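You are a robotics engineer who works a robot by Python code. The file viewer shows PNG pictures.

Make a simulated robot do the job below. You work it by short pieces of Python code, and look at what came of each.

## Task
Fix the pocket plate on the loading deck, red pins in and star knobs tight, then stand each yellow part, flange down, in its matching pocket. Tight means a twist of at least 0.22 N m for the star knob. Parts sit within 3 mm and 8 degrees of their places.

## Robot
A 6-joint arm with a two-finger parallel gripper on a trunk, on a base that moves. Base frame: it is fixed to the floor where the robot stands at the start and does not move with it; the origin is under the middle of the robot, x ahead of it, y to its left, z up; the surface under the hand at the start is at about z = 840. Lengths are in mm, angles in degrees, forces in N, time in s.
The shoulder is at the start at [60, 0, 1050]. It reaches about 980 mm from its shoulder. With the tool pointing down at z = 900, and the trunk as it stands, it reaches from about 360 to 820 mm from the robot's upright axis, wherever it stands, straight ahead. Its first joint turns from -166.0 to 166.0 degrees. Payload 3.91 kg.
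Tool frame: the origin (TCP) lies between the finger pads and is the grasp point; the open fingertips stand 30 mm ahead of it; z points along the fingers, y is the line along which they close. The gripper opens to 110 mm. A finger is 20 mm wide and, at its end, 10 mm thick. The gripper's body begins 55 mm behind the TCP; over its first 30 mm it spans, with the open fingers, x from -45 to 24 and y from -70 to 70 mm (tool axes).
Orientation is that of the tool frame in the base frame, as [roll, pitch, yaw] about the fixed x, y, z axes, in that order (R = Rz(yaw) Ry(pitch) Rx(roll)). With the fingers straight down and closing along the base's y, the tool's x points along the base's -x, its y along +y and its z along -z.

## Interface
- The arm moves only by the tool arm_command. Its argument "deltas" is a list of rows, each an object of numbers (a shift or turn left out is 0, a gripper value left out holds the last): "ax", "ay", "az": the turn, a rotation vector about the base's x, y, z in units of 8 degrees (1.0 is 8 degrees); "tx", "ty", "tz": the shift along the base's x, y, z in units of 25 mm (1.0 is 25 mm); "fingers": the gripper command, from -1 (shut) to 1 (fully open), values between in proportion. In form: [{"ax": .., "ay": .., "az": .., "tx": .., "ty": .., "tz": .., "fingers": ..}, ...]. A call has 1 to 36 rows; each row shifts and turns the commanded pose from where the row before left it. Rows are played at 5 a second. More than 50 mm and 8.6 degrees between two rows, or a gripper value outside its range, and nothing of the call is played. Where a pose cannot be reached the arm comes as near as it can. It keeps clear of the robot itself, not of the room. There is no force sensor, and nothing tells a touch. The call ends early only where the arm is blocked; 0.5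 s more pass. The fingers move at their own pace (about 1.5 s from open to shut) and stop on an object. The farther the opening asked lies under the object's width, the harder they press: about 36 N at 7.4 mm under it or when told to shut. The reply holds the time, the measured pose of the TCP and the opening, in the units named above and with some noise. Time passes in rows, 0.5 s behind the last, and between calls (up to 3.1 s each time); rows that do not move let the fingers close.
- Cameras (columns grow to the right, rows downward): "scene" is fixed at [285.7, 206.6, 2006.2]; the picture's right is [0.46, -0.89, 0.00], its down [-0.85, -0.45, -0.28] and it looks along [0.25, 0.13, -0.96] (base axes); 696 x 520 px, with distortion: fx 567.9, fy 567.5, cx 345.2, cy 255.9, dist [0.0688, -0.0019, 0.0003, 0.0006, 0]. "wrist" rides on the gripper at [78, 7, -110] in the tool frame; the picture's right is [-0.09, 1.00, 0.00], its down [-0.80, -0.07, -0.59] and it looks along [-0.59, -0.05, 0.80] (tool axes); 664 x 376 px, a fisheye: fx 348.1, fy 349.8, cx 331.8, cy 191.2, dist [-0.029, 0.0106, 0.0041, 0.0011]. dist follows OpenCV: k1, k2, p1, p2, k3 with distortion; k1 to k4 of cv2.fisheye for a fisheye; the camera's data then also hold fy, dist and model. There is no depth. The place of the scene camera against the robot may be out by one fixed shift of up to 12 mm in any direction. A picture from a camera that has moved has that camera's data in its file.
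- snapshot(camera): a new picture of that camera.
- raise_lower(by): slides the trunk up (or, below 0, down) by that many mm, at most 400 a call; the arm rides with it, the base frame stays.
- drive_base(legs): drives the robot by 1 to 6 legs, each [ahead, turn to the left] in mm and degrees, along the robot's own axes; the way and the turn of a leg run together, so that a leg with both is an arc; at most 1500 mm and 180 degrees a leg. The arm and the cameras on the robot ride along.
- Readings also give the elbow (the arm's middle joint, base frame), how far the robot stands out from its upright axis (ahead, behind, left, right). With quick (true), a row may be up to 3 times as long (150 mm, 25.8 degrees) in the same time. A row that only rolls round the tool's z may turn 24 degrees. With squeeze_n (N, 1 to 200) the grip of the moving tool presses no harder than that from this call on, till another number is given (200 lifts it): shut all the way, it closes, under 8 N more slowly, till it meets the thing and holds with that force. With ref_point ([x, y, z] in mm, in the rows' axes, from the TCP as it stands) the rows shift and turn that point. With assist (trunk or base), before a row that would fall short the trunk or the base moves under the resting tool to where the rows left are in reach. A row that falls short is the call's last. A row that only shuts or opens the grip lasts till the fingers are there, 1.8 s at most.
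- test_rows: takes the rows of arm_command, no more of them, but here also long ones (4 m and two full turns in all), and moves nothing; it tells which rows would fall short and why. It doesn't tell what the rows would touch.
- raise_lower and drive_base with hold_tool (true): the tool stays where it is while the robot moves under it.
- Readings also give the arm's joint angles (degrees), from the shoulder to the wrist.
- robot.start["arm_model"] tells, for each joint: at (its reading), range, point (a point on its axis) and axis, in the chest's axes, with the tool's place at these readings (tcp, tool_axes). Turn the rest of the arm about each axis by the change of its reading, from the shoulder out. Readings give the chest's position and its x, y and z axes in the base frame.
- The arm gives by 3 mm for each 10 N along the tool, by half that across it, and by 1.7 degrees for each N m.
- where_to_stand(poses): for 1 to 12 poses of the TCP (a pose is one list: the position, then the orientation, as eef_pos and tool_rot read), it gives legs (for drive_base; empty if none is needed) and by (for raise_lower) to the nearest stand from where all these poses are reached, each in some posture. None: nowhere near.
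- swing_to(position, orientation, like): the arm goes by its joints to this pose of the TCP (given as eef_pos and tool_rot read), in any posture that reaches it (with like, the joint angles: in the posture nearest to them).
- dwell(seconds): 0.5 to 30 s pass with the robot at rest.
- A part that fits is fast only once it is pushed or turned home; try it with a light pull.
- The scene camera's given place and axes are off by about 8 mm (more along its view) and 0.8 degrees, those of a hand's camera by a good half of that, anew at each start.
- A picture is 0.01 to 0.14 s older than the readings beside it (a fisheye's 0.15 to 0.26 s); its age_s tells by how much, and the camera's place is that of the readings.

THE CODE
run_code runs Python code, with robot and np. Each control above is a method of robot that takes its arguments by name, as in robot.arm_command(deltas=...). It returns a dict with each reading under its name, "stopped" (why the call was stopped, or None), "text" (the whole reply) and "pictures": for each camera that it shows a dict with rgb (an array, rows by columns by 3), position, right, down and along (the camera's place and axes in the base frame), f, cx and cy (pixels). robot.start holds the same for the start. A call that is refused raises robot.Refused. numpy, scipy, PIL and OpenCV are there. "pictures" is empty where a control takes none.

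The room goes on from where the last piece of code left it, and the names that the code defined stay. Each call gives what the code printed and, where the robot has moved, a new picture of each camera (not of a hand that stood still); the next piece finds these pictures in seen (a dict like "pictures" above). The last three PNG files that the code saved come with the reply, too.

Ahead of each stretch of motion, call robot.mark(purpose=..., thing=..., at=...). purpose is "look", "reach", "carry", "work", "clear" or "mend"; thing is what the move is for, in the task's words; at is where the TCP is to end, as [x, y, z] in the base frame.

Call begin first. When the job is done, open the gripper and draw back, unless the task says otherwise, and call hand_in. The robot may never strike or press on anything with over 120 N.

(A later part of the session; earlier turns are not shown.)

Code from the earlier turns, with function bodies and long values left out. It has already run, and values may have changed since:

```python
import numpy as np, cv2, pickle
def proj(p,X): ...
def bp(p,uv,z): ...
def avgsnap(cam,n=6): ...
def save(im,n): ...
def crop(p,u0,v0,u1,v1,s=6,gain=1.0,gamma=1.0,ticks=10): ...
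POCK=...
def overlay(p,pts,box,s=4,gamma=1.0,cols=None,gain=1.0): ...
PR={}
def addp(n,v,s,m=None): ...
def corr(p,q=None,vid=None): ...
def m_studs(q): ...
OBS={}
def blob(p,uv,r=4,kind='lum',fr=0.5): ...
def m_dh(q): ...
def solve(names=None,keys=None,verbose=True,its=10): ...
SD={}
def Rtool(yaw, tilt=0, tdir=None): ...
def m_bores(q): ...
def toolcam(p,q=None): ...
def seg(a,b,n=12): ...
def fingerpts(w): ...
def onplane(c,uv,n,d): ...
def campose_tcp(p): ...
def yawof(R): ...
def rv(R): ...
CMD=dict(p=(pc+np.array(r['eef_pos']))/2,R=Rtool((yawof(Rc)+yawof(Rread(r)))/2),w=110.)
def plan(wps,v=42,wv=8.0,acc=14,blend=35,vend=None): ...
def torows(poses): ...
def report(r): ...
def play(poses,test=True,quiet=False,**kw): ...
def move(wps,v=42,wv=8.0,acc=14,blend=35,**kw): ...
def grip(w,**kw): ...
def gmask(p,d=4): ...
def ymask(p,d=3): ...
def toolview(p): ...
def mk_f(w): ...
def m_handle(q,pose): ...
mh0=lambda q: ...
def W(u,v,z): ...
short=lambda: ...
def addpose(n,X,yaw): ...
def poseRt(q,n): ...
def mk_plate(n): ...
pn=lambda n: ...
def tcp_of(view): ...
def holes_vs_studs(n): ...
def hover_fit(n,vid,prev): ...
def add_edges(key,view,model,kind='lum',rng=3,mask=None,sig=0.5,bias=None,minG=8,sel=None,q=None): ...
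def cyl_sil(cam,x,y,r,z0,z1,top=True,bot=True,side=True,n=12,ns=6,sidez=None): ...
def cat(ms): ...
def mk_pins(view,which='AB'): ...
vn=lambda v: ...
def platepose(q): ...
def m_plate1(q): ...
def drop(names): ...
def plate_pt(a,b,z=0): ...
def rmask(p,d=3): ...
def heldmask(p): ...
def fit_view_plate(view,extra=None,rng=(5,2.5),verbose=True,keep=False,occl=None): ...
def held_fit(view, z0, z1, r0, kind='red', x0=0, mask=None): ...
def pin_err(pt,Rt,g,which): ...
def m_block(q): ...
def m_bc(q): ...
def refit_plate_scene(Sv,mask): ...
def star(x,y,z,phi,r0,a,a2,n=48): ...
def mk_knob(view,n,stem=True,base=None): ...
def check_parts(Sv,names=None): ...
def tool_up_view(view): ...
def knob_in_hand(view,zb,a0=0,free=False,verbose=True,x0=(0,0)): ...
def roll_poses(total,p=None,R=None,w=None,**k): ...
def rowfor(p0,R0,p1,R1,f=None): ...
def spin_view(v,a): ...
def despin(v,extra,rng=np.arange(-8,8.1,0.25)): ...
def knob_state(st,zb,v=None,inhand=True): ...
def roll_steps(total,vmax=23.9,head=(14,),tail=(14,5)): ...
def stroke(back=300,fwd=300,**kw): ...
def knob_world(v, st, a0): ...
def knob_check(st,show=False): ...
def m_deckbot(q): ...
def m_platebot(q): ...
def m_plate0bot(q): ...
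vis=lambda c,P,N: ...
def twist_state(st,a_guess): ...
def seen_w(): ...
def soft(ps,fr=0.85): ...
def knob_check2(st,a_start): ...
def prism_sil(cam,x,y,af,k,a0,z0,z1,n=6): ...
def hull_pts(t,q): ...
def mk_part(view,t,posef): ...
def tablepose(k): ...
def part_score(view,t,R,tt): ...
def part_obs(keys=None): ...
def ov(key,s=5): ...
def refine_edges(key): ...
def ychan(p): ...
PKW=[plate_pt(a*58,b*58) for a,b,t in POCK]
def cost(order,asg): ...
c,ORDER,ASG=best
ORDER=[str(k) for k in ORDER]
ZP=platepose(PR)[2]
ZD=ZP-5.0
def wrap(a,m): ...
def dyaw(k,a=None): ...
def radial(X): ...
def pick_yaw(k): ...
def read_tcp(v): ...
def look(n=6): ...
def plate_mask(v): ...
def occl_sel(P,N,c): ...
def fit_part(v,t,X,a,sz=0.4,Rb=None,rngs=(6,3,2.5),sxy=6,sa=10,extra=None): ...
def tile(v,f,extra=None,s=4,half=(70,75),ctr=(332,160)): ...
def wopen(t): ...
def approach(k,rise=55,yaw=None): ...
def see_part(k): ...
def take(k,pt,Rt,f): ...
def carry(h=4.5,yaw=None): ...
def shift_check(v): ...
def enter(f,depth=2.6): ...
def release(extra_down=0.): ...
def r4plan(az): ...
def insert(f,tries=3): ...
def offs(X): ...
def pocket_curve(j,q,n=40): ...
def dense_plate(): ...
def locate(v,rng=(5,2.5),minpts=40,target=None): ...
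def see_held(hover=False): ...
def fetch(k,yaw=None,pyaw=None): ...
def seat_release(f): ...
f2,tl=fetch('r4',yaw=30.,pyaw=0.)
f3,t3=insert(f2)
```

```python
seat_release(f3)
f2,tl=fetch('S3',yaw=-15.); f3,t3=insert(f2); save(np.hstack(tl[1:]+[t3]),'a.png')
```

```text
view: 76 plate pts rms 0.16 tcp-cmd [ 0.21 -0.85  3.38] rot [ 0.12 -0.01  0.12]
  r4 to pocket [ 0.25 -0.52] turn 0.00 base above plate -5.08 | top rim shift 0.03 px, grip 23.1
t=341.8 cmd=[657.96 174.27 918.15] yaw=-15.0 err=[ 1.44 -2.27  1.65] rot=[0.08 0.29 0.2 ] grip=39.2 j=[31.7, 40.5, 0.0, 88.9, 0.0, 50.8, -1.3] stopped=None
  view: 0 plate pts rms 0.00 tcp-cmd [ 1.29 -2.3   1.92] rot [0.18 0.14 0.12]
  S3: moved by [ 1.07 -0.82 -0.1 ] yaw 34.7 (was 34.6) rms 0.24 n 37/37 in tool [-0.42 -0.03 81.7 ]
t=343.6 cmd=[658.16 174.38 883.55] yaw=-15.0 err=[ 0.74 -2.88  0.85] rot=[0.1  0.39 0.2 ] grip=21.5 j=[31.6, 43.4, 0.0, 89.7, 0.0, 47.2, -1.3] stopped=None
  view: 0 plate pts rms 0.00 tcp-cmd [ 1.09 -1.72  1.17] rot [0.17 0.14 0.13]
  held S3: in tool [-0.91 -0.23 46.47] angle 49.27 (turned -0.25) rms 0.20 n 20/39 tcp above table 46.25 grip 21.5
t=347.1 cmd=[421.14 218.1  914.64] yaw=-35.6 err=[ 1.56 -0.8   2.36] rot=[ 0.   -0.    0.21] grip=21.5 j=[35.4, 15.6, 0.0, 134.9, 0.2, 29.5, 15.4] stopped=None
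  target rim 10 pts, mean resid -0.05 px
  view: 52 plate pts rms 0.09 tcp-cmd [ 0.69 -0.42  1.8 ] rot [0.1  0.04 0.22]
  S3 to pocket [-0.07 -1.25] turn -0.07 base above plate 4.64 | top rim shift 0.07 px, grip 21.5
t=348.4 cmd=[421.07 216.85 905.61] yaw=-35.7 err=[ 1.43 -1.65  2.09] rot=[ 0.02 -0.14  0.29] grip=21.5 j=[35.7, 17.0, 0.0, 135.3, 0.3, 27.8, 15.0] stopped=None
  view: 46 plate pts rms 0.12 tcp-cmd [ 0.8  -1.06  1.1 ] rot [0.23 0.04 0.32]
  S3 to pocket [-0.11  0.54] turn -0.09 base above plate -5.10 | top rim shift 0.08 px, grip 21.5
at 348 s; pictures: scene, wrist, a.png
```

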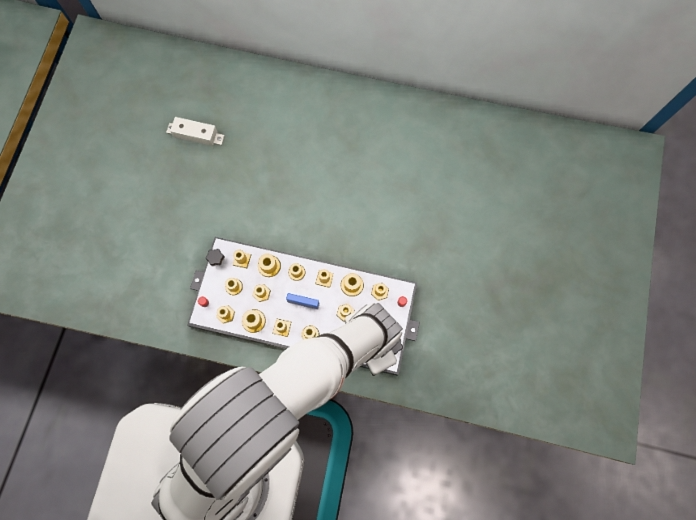

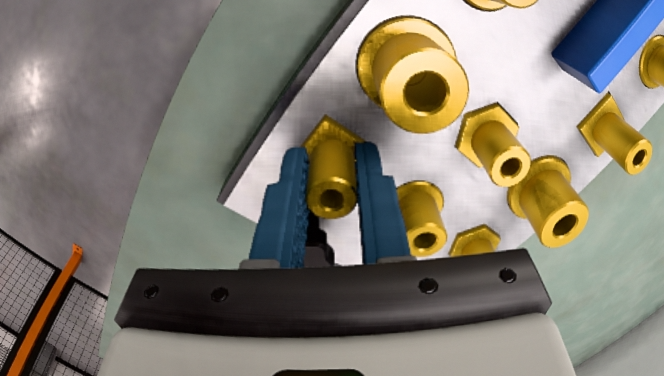

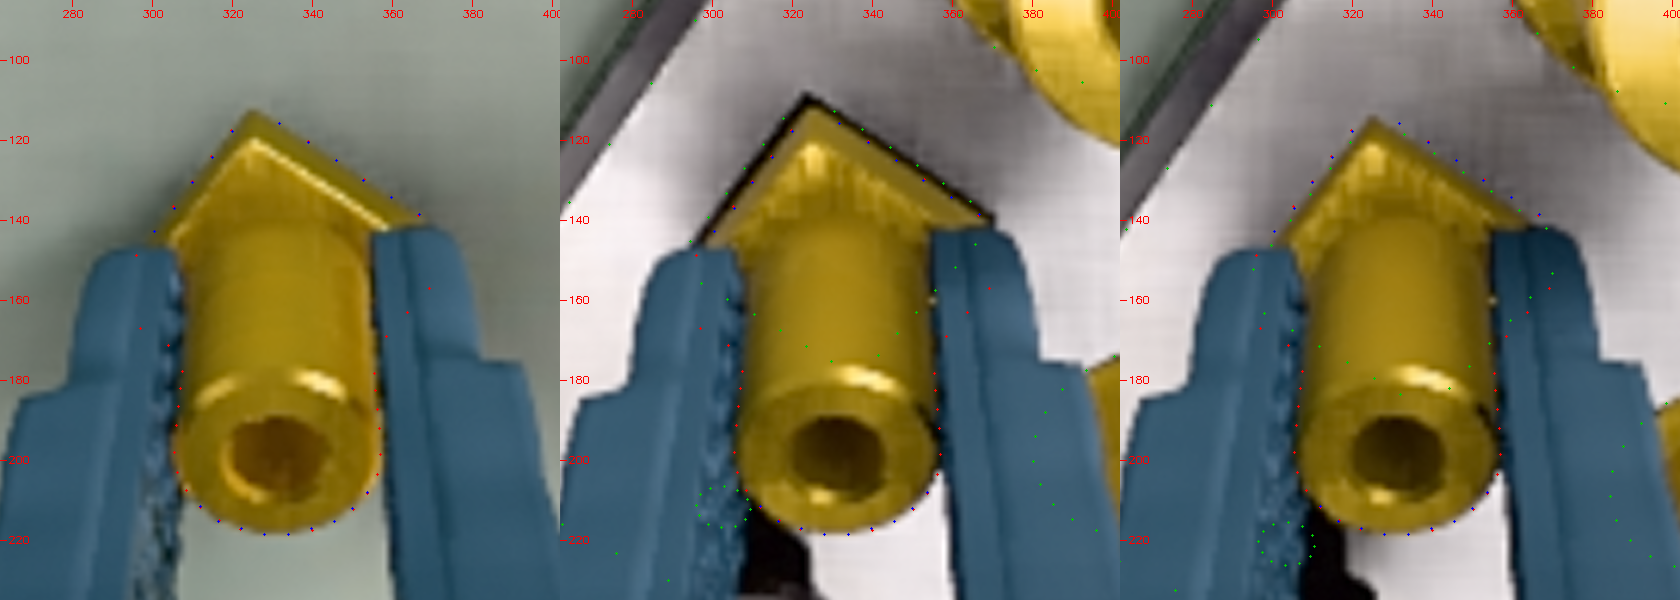

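```python
seat_release(f3)
pe=np.array([420,0,1100.]); robot.mark(purpose='clear',thing='yellow part',at=pe.tolist())
p=CMD['p'].copy()
r=play(soft(plan([dict(p=p+[0,0,75],b=30,v=28,w=CMD['w']),dict(p=pe,R=Rtool(5),w=110)],acc=12)))
SF=avgsnap('scene',16); vF=look(10); pt,Rt=locate(vF)
cs=corr(SF); pts=[]
for k in ORDER:
    t=k[0]; X=np.r_[PKW[ASG[k]][:2],ZD]; top=X+[0,0,PR['h'+t]]
    b=blob(SF,proj(cs,top),4.5 if t!='R' else 6,'dark'); print(k,POCK[ASG[k]],'top off axis',bp(cs,b,top[2])[:2]-top[:2]); pts.append(proj(cs,top))
save(overlay(SF,[np.array(pts)],(180,225,430,385),5.5),'a.png')
save(crop(vF,400,0,664,260,4.5,ticks=0),'b.png')
```

```text
t=352.0 cmd=[ 420.    0. 1100.] yaw=5.0 err=[-0.1 -1.   0.5] rot=[ 0.3   0.03 -0.1 ] grip=107.6 j=[61.0, 13.2, 0.0, 102.3, 0.2, 64.8, -50.4] stopped=None
  view: 107 plate pts rms 0.17 tcp-cmd [0.32 0.48 0.95] rot [ 0.46 -0.01 -0.2 ]
r3 (0.5, -1, 'r') top off axis [-0.17  0.1 ]
R1 (1.5, -1, 'R') top off axis [-0.74  0.21]
H3 (-1.5, 0, 'H') top off axis [1.25 0.52]
R2 (-1.5, 1, 'R') top off axis [0.41 0.01]
R4 (-1.5, -1, 'R') top off axis [-0.21 -0.02]
R3 (1.5, 1, 'R') top off axis [-0.58 -0.34]
r2 (-0.5, 1, 'r') top off axis [-0.05  0.71]
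S2 (-0.5, -1, 'S') top off axis [ 0.28 -0.16]
H4 (-2.5, -1, 'H') top off axis [0.79 0.6 ]
S4 (0.5, 1, 'S') top off axis [-0.79 -0.34]
r1 (2.5, 0, 'r') top off axis [-0.32  0.02]
H1 (1.5, 0, 'H') top off axis [-0.63  0.49]
H2 (2.5, 1, 'H') top off axis [-0.43 -0.1 ]
S1 (2.5, -1, 'S') top off axis [-0.43 -0.07]
r4 (-2.5, 0, 'r') top off axis [-0.12  0.5 ]
S3 (-2.5, 1, 'S') top off axis [-0.41 -0.46]
at 352 s; pictures: scene, wrist, a.png, b.png
```

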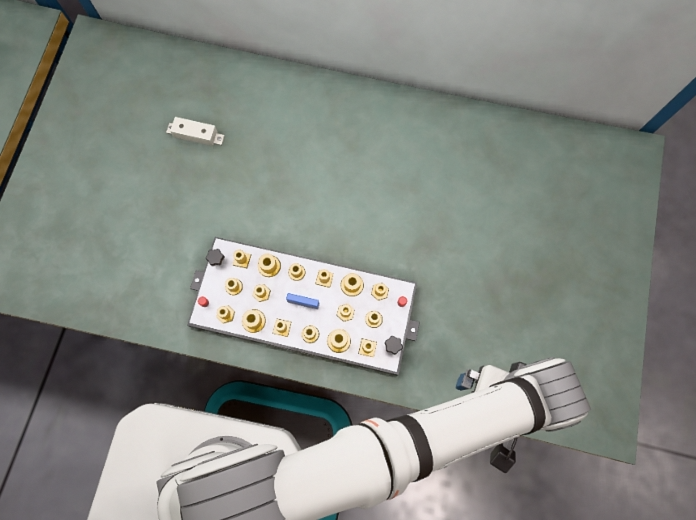

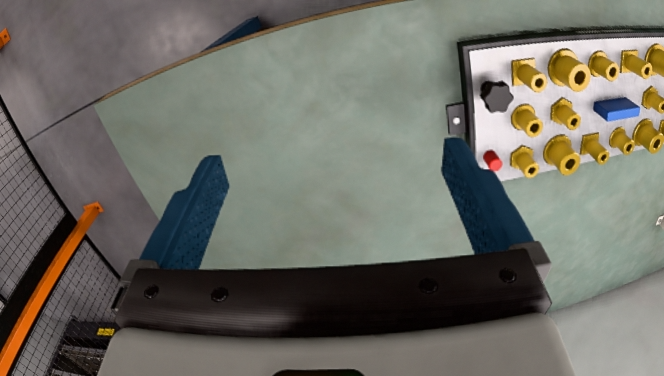

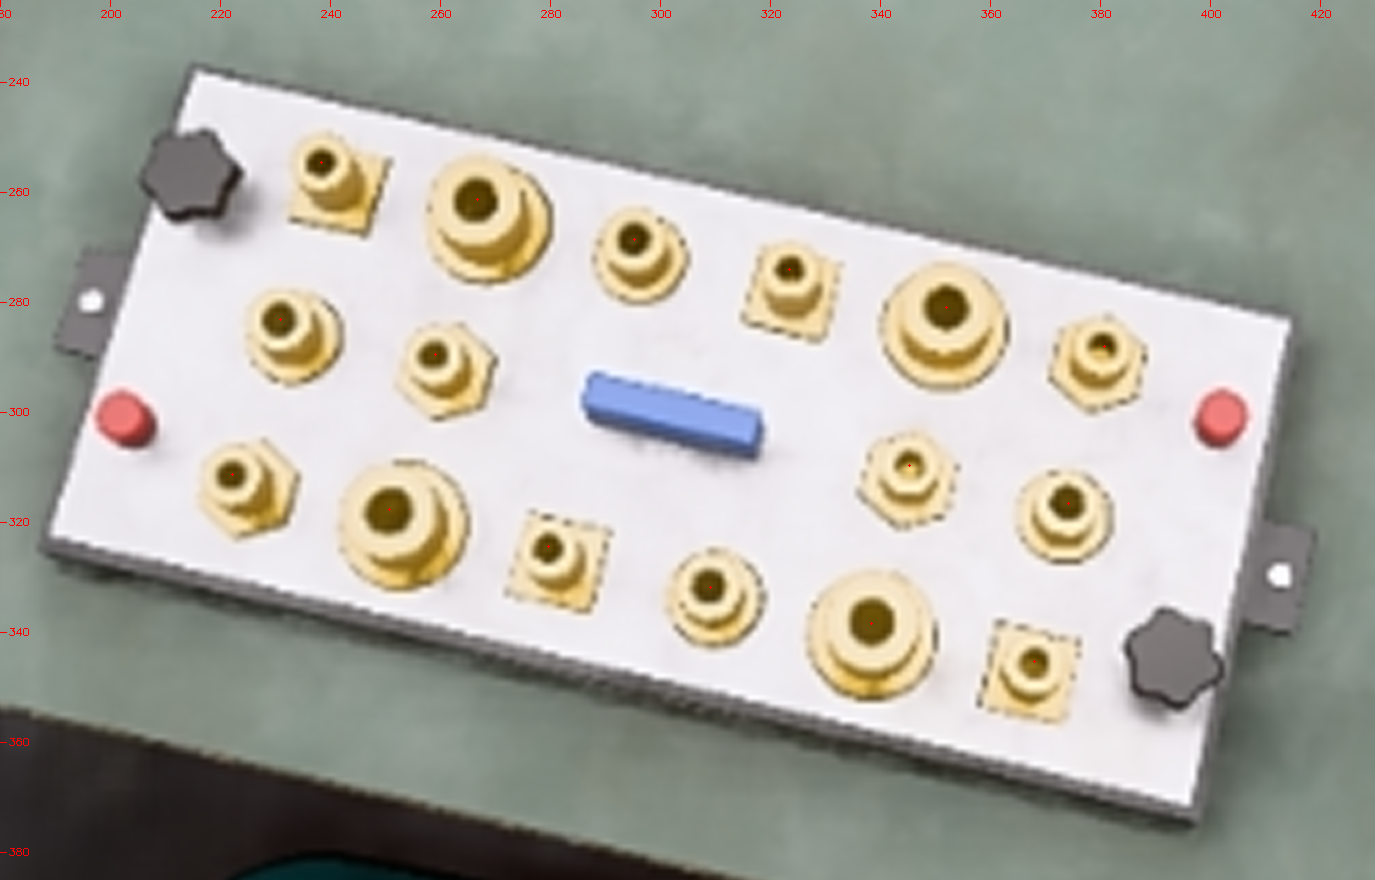

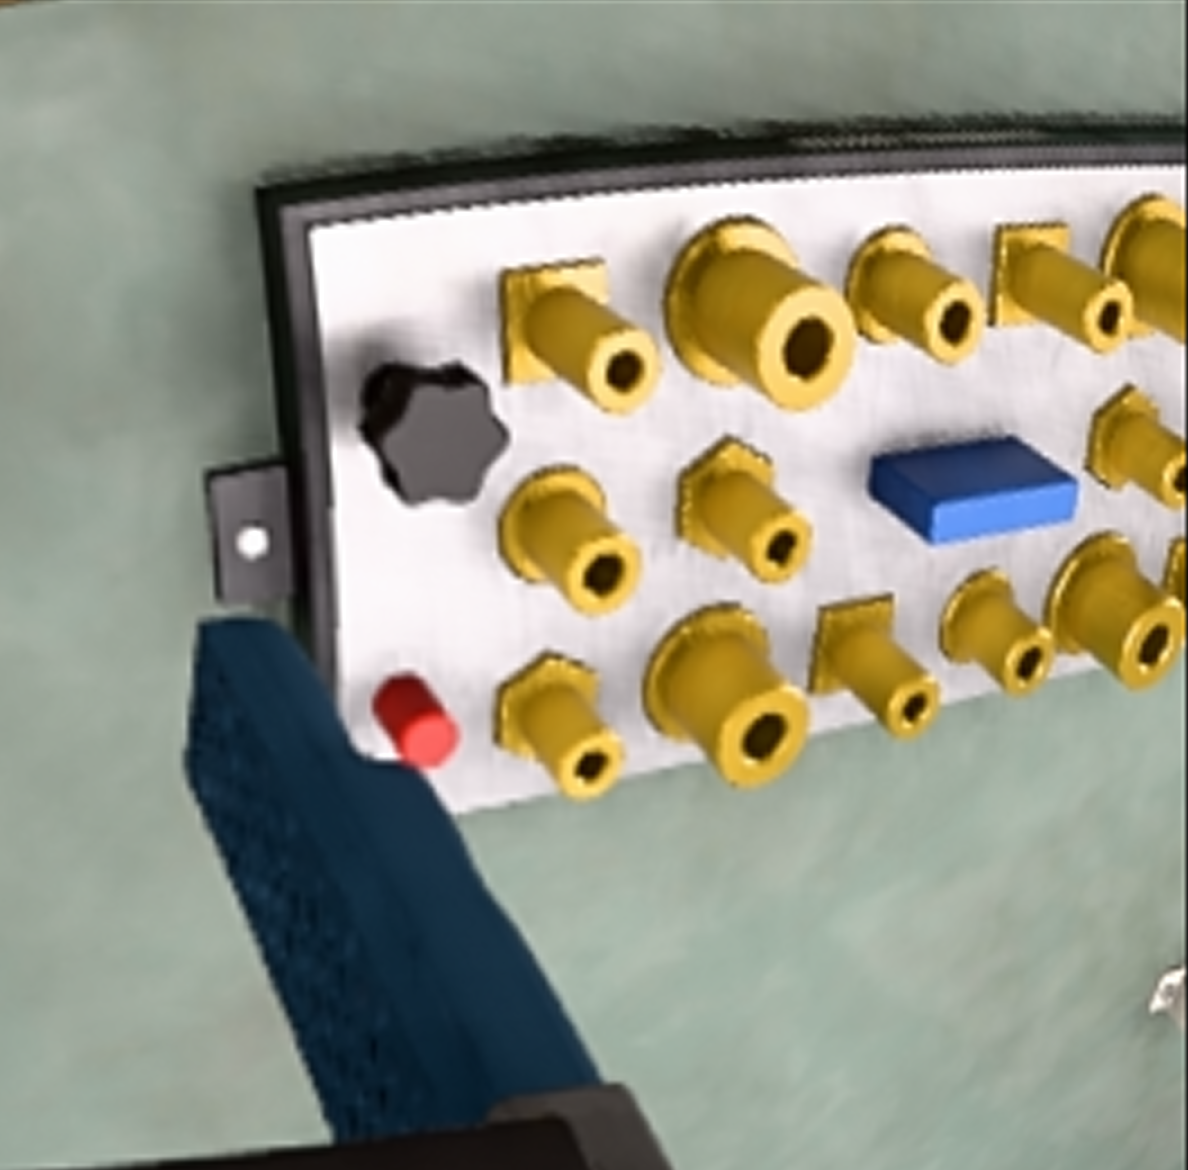

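```python
for nm,st_,a0,views in(('right knob',m_studs(PR)[1],36.7,[SF,vF]),('left knob',m_studs(PR)[0],5.1,[SF])):
    for vw in views:
        addp('gx',st_[0],0.3);addp('gy',st_[1],0.3);addp('ga',a0,15);addp('gz',ZP+0.6,3)
        for it in range(3):
            add_edges('g',vw,mk_knob(vw,'g',False,'gz'),'dark',rng=2.5,minG=8); solve(['gx','gy','ga','gz'],['g'],verbose=False)
        print(nm,vw['model'],'angle change %.1f (sd %.1f) base above plate %.1f'%(PR['ga']-a0,SD['ga'],PR['gz']-ZP)); del OBS['g']
for nm,X,views in(('left pin',m_dh(PR)[0],[SF]),('right pin',m_dh(PR)[1],[SF,vF])):
    for vw in views:
        addp('gx',X[0],0.3);addp('gy',X[1],0.3);addp('gz',ZP+2,5); cam=corr(vw)['position']; hh=PR['pinz1']-PR['pinz0']
        m=lambda q:cyl_sil(cam,q['gx'],q['gy'],q['pinr'],q['gz'],q['gz']+hh)
        for it in range(2):
            add_edges('g',vw,m,'red',rng=2.5); solve(['gx','gy','gz'],['g'],verbose=False)
        print(nm,vw['model'],'head above plate %.1f (sd %.1f); 2.0 when pressed home'%(PR['gz']-ZP,SD['gz'])); del OBS['g']
```

```text
right knob radial angle change 1.3 (sd 1.7) base above plate -0.2
right knob fisheye angle change 0.5 (sd 1.2) base above plate 0.8
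left knob radial angle change 0.1 (sd 1.9) base above plate 1.9
left pin radial head above plate 3.5 (sd 1.5); 2.0 when pressed home
right pin radial head above plate 5.0 (sd 2.0); 2.0 when pressed home
right pin fisheye head above plate 2.0 (sd 0.5); 2.0 when pressed home
at 352 s; pictures: none, as the robot has not moved
```

Request:
hand_in()

```text
Handed in.
```

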